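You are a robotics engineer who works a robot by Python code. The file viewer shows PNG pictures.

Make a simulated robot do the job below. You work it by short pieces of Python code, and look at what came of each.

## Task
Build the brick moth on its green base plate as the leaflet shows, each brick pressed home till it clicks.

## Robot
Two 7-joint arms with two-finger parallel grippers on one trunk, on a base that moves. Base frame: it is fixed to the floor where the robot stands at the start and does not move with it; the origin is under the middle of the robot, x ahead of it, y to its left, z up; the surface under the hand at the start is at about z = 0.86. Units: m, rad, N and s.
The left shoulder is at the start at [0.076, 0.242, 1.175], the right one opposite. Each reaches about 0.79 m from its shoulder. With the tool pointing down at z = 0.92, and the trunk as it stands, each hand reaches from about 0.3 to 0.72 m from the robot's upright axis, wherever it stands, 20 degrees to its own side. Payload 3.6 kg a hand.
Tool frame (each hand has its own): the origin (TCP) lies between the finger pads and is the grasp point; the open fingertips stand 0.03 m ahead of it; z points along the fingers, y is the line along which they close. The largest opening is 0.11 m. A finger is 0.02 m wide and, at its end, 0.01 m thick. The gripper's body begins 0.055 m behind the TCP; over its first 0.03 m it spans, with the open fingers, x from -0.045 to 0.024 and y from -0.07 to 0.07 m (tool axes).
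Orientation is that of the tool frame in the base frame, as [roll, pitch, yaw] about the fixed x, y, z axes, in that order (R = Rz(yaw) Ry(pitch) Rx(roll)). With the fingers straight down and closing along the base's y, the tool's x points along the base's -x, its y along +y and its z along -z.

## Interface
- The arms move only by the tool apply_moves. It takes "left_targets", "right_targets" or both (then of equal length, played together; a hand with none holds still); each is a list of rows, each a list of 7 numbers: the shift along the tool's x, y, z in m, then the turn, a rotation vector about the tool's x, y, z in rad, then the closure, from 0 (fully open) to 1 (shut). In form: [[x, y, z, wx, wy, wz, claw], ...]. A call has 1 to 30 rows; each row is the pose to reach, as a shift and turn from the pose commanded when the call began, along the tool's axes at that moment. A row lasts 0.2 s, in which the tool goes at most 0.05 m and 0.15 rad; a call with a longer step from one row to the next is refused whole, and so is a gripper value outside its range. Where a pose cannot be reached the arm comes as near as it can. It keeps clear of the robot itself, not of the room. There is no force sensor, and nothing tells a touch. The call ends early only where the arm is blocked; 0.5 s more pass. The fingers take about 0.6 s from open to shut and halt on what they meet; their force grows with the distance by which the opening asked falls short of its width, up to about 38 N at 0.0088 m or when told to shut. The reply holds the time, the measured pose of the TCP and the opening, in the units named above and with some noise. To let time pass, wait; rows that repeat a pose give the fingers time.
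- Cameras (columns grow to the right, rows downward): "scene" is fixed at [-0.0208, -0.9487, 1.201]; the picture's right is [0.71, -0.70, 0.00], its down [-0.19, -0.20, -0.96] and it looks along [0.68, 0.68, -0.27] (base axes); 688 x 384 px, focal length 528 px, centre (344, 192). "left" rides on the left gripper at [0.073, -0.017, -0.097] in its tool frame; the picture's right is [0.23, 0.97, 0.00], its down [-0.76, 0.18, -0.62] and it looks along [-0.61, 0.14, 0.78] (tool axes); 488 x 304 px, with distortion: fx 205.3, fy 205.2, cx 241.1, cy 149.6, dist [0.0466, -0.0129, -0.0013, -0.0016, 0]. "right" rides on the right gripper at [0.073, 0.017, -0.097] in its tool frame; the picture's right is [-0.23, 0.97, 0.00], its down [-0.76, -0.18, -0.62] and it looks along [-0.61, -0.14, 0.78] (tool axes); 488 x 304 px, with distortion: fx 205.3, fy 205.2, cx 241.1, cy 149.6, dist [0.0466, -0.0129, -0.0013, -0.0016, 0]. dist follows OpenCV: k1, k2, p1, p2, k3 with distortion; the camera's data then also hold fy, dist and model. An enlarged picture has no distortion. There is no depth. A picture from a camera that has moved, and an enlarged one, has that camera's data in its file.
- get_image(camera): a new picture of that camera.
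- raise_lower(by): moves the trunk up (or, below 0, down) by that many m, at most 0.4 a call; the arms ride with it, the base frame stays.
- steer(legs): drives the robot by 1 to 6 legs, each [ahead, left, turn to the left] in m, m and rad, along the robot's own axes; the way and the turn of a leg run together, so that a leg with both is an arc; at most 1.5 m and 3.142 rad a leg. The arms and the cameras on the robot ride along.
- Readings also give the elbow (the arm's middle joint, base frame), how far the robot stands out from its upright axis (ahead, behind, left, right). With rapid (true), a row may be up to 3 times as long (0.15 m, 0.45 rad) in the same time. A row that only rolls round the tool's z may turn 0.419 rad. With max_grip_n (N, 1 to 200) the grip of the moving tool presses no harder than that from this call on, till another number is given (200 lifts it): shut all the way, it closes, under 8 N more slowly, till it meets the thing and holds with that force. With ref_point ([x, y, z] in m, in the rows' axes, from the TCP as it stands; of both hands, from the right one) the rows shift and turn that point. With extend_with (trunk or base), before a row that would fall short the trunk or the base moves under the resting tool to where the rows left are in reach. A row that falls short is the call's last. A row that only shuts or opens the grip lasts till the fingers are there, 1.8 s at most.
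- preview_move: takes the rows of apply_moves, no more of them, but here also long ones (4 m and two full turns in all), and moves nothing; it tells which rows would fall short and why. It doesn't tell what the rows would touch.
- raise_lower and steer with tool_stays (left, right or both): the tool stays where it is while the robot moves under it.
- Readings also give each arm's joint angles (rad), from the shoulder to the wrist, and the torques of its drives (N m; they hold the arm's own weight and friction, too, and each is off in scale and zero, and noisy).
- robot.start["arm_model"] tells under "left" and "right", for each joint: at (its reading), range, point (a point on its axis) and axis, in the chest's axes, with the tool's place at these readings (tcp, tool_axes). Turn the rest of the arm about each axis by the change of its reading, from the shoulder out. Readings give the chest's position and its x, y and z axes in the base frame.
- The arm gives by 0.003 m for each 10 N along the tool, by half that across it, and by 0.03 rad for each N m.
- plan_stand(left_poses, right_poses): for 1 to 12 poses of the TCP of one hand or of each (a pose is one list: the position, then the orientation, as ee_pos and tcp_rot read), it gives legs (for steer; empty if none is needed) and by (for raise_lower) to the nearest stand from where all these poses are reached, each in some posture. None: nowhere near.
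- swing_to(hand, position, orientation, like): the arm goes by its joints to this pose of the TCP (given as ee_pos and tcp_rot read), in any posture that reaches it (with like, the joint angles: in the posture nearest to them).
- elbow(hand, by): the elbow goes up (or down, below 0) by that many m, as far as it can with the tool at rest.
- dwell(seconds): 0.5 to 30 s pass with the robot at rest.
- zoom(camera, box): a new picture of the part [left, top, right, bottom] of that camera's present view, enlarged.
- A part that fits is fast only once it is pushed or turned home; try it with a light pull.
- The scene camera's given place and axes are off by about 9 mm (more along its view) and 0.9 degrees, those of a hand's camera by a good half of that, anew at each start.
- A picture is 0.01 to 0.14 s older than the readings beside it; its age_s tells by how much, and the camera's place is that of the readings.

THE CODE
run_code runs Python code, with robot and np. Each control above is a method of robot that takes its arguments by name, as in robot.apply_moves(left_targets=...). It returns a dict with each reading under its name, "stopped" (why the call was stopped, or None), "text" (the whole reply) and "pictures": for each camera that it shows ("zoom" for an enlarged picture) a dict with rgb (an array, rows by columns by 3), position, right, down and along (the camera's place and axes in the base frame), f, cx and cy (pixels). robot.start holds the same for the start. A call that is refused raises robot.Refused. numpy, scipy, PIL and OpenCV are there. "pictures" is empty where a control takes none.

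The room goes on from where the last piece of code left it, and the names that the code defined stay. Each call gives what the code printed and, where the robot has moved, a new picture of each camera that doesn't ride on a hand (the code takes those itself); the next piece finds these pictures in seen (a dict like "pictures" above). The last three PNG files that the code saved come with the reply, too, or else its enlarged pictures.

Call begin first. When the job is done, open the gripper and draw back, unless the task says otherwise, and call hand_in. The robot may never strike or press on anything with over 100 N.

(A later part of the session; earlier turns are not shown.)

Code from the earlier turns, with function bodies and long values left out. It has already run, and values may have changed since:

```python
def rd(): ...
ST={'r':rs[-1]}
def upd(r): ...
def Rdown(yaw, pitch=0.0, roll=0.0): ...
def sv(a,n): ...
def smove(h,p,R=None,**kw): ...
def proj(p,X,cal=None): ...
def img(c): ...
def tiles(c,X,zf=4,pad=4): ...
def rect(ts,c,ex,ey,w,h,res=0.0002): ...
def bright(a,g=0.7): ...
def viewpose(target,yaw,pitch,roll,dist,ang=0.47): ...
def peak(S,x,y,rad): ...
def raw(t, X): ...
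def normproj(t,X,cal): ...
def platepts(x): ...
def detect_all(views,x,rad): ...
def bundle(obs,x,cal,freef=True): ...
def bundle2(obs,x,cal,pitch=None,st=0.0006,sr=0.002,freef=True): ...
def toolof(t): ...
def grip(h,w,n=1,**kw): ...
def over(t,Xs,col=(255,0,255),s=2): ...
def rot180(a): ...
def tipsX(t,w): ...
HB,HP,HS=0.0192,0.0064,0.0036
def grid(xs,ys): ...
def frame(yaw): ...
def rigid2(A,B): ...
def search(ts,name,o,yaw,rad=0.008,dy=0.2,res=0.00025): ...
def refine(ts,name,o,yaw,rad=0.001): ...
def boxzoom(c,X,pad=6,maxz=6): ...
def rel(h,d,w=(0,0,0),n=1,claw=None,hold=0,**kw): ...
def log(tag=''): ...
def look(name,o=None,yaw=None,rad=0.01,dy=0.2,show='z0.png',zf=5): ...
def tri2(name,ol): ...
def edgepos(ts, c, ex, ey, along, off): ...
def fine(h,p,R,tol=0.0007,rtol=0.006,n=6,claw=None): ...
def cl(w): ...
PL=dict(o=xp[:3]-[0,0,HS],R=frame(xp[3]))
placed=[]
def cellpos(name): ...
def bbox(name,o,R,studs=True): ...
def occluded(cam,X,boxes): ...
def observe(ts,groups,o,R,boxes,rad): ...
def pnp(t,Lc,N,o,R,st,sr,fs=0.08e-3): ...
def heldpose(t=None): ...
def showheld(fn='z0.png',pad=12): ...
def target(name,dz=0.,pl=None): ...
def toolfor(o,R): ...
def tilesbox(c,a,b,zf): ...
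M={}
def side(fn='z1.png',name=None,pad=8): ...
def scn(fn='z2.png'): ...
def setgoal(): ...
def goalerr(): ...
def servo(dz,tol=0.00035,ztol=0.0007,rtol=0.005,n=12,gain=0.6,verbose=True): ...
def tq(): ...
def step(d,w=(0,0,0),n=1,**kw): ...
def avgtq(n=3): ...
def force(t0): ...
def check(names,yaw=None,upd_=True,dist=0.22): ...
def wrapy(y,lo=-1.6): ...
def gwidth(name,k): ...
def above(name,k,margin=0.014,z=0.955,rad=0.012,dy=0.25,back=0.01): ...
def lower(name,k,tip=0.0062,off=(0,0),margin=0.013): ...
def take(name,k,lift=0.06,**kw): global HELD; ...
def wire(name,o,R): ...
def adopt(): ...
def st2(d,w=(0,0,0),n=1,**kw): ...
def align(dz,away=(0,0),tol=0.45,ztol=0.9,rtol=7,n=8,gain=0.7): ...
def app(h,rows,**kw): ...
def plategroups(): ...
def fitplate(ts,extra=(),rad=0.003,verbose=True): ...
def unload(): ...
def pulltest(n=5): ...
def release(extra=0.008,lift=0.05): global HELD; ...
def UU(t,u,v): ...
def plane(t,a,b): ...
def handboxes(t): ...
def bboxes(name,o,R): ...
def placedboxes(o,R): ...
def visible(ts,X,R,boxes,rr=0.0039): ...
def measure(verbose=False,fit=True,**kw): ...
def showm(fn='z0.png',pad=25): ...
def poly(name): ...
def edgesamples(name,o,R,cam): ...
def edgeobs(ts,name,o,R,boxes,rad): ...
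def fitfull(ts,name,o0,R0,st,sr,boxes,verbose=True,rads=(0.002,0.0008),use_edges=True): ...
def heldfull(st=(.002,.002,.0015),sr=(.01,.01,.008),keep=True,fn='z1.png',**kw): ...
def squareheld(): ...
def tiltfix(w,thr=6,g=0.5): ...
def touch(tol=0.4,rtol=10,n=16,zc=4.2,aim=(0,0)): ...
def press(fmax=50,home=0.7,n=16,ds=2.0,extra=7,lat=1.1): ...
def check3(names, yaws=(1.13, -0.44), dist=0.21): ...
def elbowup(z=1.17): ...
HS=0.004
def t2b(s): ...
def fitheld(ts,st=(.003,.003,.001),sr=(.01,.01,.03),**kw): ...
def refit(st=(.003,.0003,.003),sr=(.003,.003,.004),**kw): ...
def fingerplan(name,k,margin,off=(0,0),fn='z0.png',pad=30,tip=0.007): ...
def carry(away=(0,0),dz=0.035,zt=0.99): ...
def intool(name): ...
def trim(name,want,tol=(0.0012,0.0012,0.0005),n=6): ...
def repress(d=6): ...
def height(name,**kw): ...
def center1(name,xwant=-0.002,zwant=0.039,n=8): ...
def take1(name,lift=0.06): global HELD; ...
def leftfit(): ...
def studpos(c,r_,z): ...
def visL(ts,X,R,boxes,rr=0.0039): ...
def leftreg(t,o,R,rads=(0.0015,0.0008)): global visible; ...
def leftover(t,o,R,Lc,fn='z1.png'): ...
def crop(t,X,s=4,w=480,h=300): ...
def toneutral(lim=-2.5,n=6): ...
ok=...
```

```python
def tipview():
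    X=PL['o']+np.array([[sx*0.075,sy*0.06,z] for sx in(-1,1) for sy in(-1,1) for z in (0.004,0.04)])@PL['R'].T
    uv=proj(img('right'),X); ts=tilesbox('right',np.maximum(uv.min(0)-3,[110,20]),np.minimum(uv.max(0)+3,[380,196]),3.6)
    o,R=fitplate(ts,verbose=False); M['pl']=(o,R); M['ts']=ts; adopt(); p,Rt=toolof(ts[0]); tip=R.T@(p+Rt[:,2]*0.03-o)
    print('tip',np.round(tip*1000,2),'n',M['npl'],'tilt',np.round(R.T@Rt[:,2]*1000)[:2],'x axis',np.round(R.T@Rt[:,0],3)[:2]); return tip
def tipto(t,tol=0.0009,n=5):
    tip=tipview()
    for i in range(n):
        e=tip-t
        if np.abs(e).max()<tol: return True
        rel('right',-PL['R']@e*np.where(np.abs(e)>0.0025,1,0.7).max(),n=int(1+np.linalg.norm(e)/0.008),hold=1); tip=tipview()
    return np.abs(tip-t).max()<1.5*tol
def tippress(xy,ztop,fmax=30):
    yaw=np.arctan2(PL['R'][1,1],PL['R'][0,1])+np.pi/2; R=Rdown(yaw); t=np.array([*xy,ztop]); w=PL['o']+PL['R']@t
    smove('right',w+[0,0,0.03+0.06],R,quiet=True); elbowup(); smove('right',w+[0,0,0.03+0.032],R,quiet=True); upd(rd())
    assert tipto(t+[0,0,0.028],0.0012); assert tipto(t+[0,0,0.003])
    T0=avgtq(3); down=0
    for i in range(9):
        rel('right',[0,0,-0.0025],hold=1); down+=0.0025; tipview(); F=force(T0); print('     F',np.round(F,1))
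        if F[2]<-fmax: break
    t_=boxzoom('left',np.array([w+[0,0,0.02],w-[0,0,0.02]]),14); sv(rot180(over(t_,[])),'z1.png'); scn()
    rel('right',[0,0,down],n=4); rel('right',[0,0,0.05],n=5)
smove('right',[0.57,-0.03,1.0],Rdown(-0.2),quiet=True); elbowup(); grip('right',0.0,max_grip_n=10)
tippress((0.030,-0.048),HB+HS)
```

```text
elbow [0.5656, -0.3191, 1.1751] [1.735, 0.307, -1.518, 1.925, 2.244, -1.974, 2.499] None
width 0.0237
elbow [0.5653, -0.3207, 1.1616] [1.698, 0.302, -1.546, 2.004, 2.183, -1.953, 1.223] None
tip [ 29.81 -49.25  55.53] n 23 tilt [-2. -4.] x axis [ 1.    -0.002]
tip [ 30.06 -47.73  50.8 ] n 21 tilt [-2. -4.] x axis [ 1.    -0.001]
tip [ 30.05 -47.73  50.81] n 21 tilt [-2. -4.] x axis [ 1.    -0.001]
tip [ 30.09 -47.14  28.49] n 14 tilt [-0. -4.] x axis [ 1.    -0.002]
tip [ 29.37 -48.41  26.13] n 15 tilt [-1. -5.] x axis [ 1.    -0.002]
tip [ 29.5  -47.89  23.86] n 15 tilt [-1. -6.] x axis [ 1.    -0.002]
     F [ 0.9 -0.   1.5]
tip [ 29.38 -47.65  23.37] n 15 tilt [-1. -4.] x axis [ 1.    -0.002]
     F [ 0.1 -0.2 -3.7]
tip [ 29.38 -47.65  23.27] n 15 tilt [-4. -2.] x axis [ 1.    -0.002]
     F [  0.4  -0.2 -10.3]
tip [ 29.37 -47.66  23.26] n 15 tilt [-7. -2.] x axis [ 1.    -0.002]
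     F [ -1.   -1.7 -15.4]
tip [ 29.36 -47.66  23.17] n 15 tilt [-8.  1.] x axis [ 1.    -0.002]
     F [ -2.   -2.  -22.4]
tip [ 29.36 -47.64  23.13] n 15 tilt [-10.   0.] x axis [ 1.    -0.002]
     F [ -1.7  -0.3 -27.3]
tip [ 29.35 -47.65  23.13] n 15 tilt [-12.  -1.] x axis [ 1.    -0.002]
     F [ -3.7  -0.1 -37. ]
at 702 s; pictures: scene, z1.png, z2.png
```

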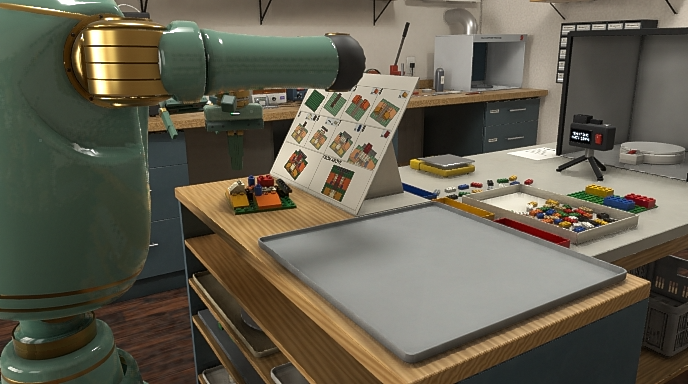

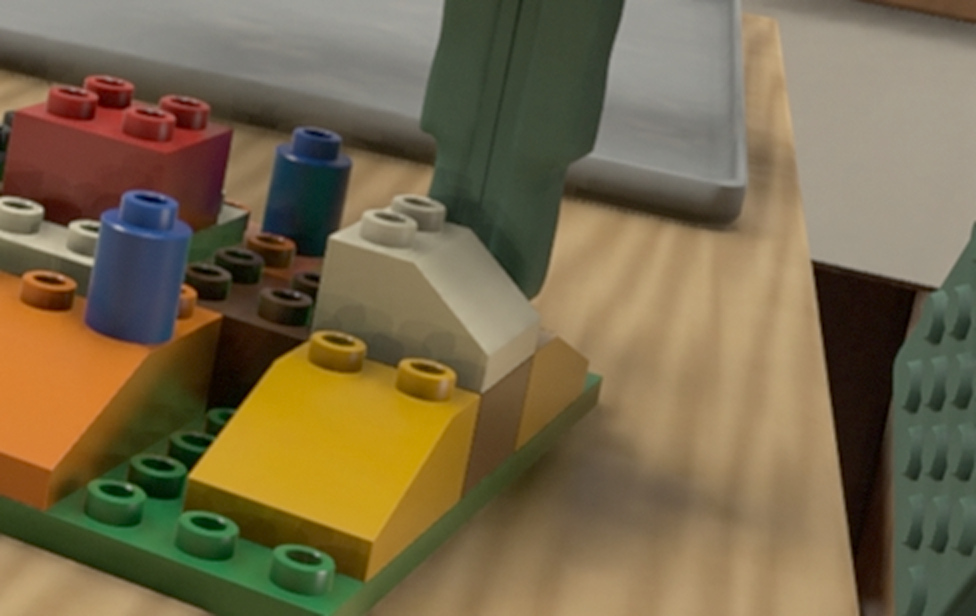

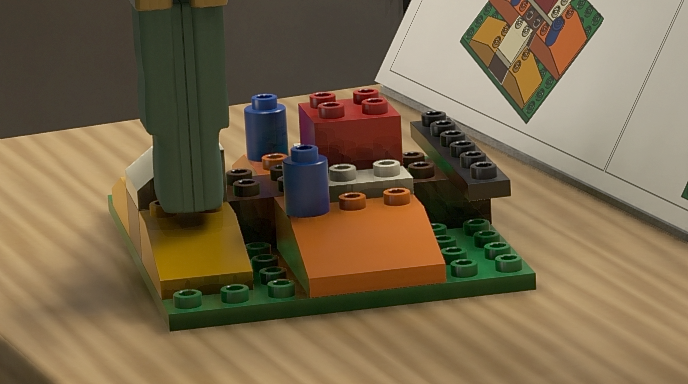

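```python
tippress((-0.030,-0.048),HB+HS,fmax=28)
grip('right',0.1,max_grip_n=200); upd(rd())
ts=check3(placed,yaws=(1.13,-0.44,-1.4))
```

```text
tip [-29.92 -46.75  54.25] n 22 tilt [0. 3.] x axis [ 1.    -0.001]
tip [-29.6  -47.24  51.76] n 20 tilt [1. 4.] x axis [ 1.    -0.001]
tip [-29.59 -47.25  51.8 ] n 20 tilt [1. 3.] x axis [ 1.    -0.001]
tip [-28.81 -47.86  25.48] n 16 tilt [2. 1.] x axis [ 1.    -0.002]
tip [-30.21 -47.83  25.87] n 13 tilt [1. 1.] x axis [ 1.    -0.001]
tip [-30.09 -48.66  23.97] n 14 tilt [2. 0.] x axis [ 1.    -0.001]
     F [-0.6 -0.1 -0.5]
tip [-30.25 -48.55  23.41] n 14 tilt [1. 0.] x axis [ 1.    -0.001]
     F [-2.6  0.3 -8.6]
tip [-30.25 -48.53  23.34] n 14 tilt [2. 1.] x axis [ 1.    -0.001]
     F [ -1.8  -0.  -10.8]
tip [-30.25 -48.55  23.37] n 14 tilt [2. 1.] x axis [ 1.    -0.001]
     F [ -2.6  -0.2 -16. ]
tip [-30.25 -48.54  23.26] n 14 tilt [2. 2.] x axis [ 1.    -0.001]
     F [ -5.2  -0.3 -25.6]
tip [-30.26 -48.54  23.24] n 14 tilt [1. 4.] x axis [ 1.    -0.001]
     F [ -2.   -1.5 -27.3]
tip [-30.24 -48.56  23.28] n 14 tilt [0. 4.] x axis [ 1.    -0.001]
     F [ -3.6  -1.1 -32.2]
width 0.0995
  brown6  [4, 2, 4] offset mm [ 0.01 -0.04  0.17] resid 0.07
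  or1     [1, 2, 1] offset mm [ 0.01 -0.    0.17] resid 0.04
  or2     [2, 2, 3] offset mm [-0.04 -0.02  0.19] resid 0.05
  yel2    [2, 2] offset mm [-0.04 -0.08  0.37] resid 0.10
  yel1    [2, 2] offset mm [0.05 0.07 0.29] resid 0.06
  cslope  [2, 2, 2] offset mm [-0.06  0.02  0.28] resid 0.05
  brown2 hidden
  black   [6, 6, 5] offset mm [ 0.01 -0.09  0.2 ] resid 0.07
  cplate  [2, 4, 2] offset mm [ 0.   -0.    0.22] resid 0.06
  blue1   [1, 1, 1] offset mm [ 0.04 -0.06  0.21] resid 0.03
  blue2   [1, 1, 1] offset mm [-0.08 -0.04  0.22] resid 0.07
  red     [4, 4, 4] offset mm [0.01 0.07 0.29] resid 0.09
plate at [ 0.6033 -0.0216  0.8657] -0.4191037392710058
at 723 s; pictures: scene, z1.png, z2.png
```

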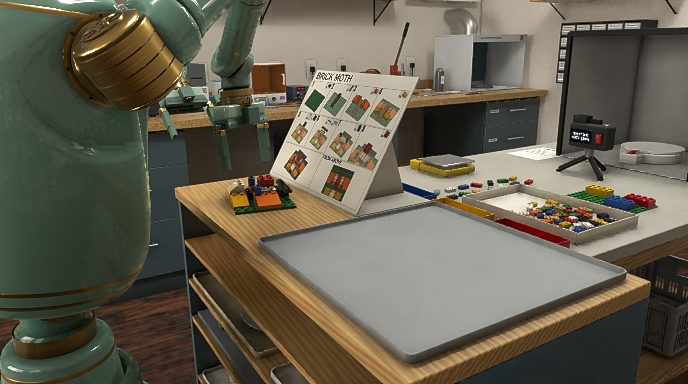

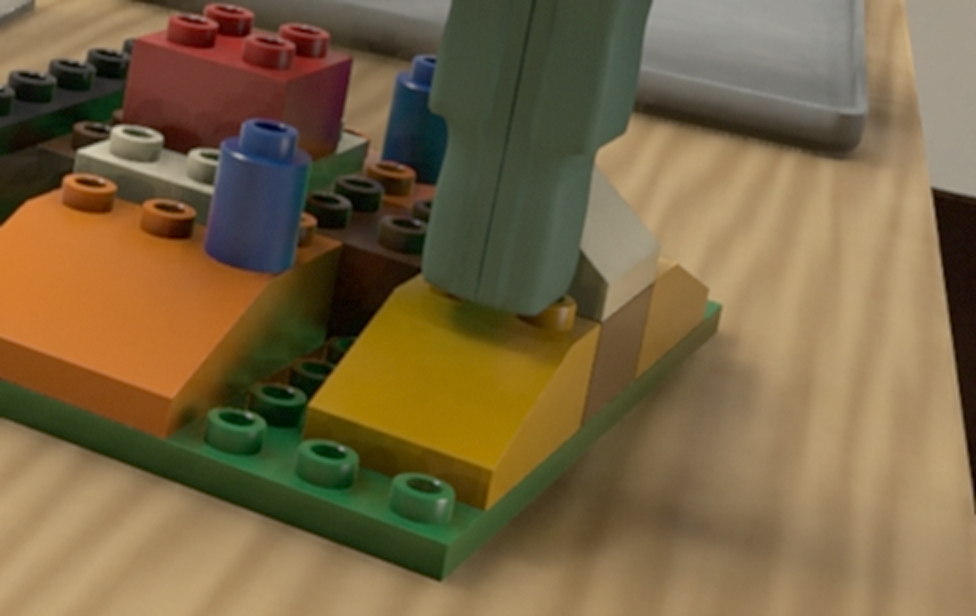

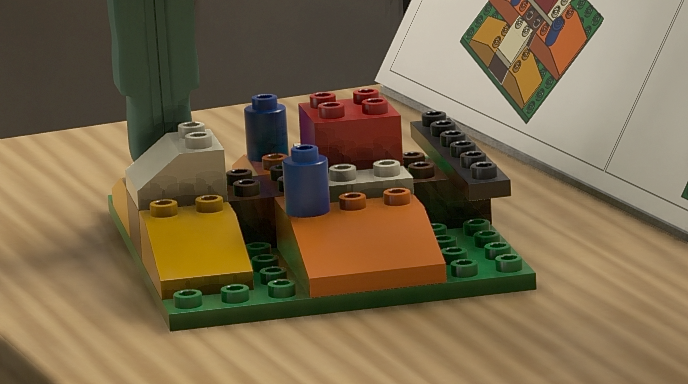

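```python
p,R=viewpose(PL['o']+[0,0,0.02],-0.42,-0.22,0,0.30,ang=0.30); smove('right',p,R,claw=0.0); elbowup(); upd(rd())
ts=tiles('right',PL['o']+np.array([[sx*0.09,sy*0.075,z] for sx in(-1,1) for sy in(-1,1) for z in(0,0.05)])@PL['R'].T,3)
sv(bright(rect(ts,PL['o']+[0,0,0.02],PL['R'][:,0],PL['R'][:,1],0.2,0.17,0.00025),0.8),'z0.png')
smove('right',[0.52,-0.20,1.07],Rdown(-0.2),quiet=True); smove('right',[0.48,-0.42,1.08],Rdown(-0.2))
smove('left',[0.58,0.40,1.08],Rdown(-1.55,0.6))
upd(robot.dwell(seconds=2)); print(ST['r']['text'])
S1=img('scene'); sv(np.vstack([robot.start['pictures']['scene']['rgb'],S1['rgb']]),'z1.png'); scn()
```

```text
right at [ 0.6315 -0.0257  1.0714] err mm [ 1.4951  0.2303 -1.7911] rot err [ 0.0058 -0.0004  0.0022] w 0.1097 t 725.0
elbow [0.565, -0.2999, 1.1736] [1.693, 0.236, -1.255, 1.508, 2.595, -2.318, 2.628] None
right at [ 0.516  -0.2019  1.07  ] err mm [-4.  -1.9  0. ] rot err [-0.001  -0.008  -0.0026] w 0.1097 t 728.6
right at [ 0.4826 -0.4199  1.0805] err mm [2.6 0.1 0.5] rot err [-0.0023  0.0015  0.0054] w 0.1097 t 730.3
left at [0.5825 0.4004 1.0836] err mm [2.5 0.4 3.6] rot err [ 0.003   0.0005 -0.0049] w 0.1103 t 731.8
t: 733.8
left_ee_pos: [0.5827, 0.4003, 1.0833]
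left_tcp_rot: [-3.141, 0.597, 1.587]
left_gripper_width: 0.1103
left_joint angles: [1.229, 1.384, -0.766, 1.635, -1.792, 2.143, 1.157]
left_joint torques: [8.73, 10.14, 8.74, 1.58, 0.34, 0.44, -0.15]
left_elbow: [0.307, 0.5233, 1.1527]
right_ee_pos: [0.4825, -0.4201, 1.0805]
right_tcp_rot: [-3.139, 0.001, 2.947]
right_gripper_width: 0.1097
right_joint angles: [1.808, 1.681, -1.246, 2.33, 2.742, -2.379, 1.815]
right_joint torques: [4.22, -0.13, 5.54, -1.36, -0.06, 0.06, 0.09]
right_elbow: [0.2601, -0.5771, 1.1788]
trunk travel left (down, up): [-0.289, 0.475]
robot x, y, heading: [0.1696, -0.0263, 0.032]
stands out: [0.499, 0.308, 0.605, 0.622]
chest position: [0.227, -0.0239, 1.1748]
chest axes: [[0.9867, 0.0346, -0.1591], [-0.0351, 0.9994, 0.0], [0.159, 0.0056, 0.9873]]
at 734 s; pictures: scene, z0.png, z1.png, z2.png
```

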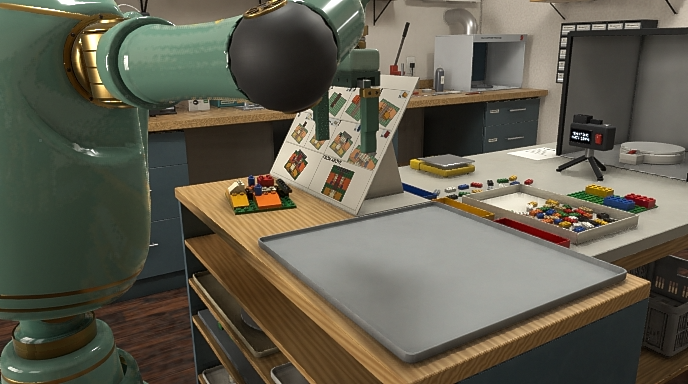

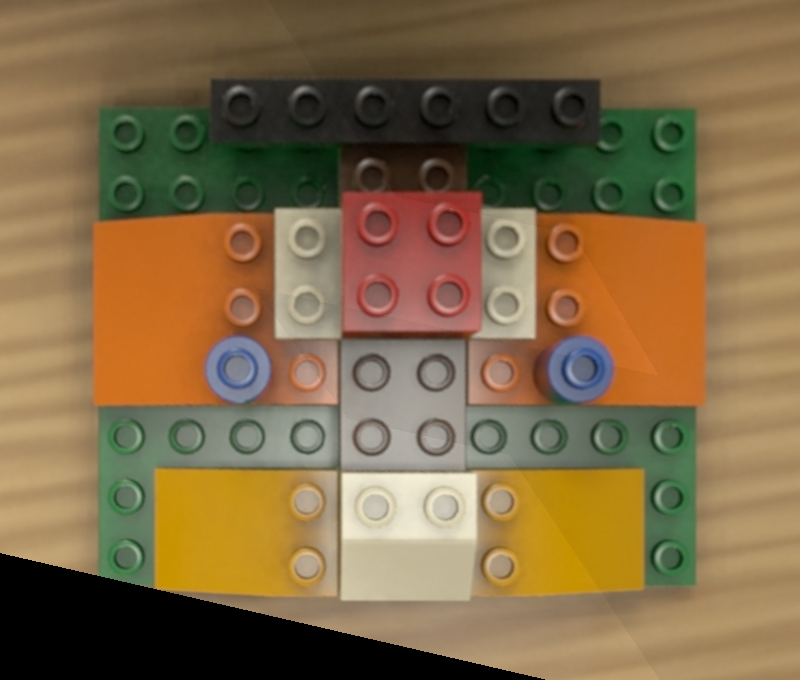

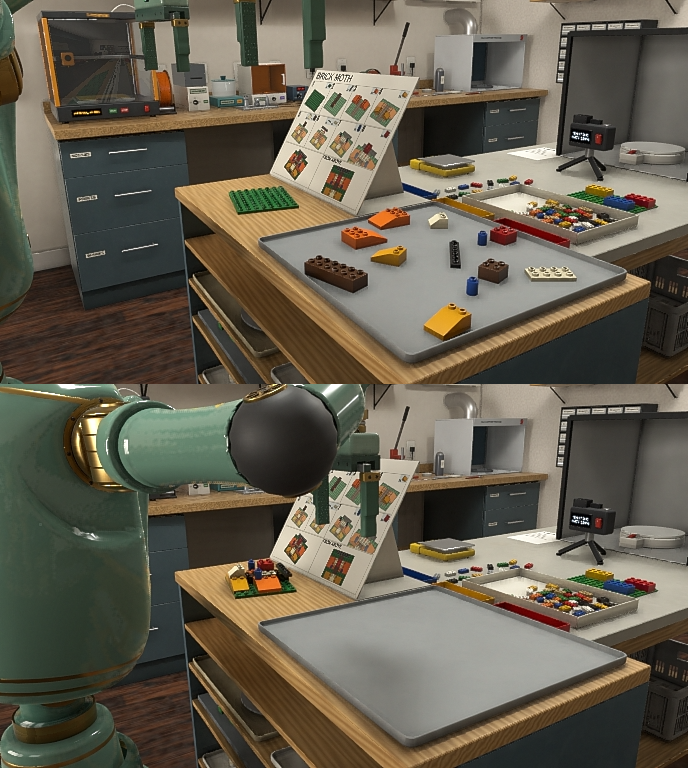

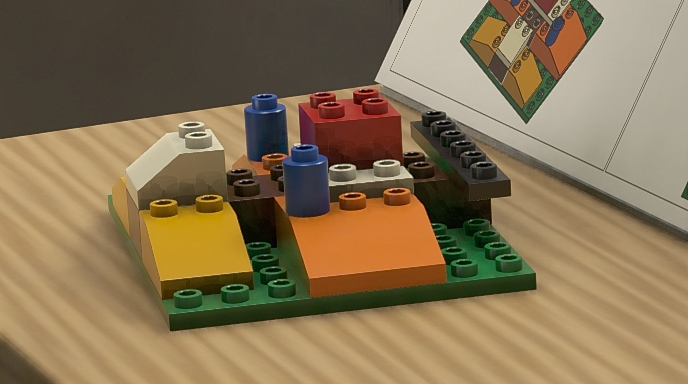

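Request:
hand_in()

```text
Handed in.
```

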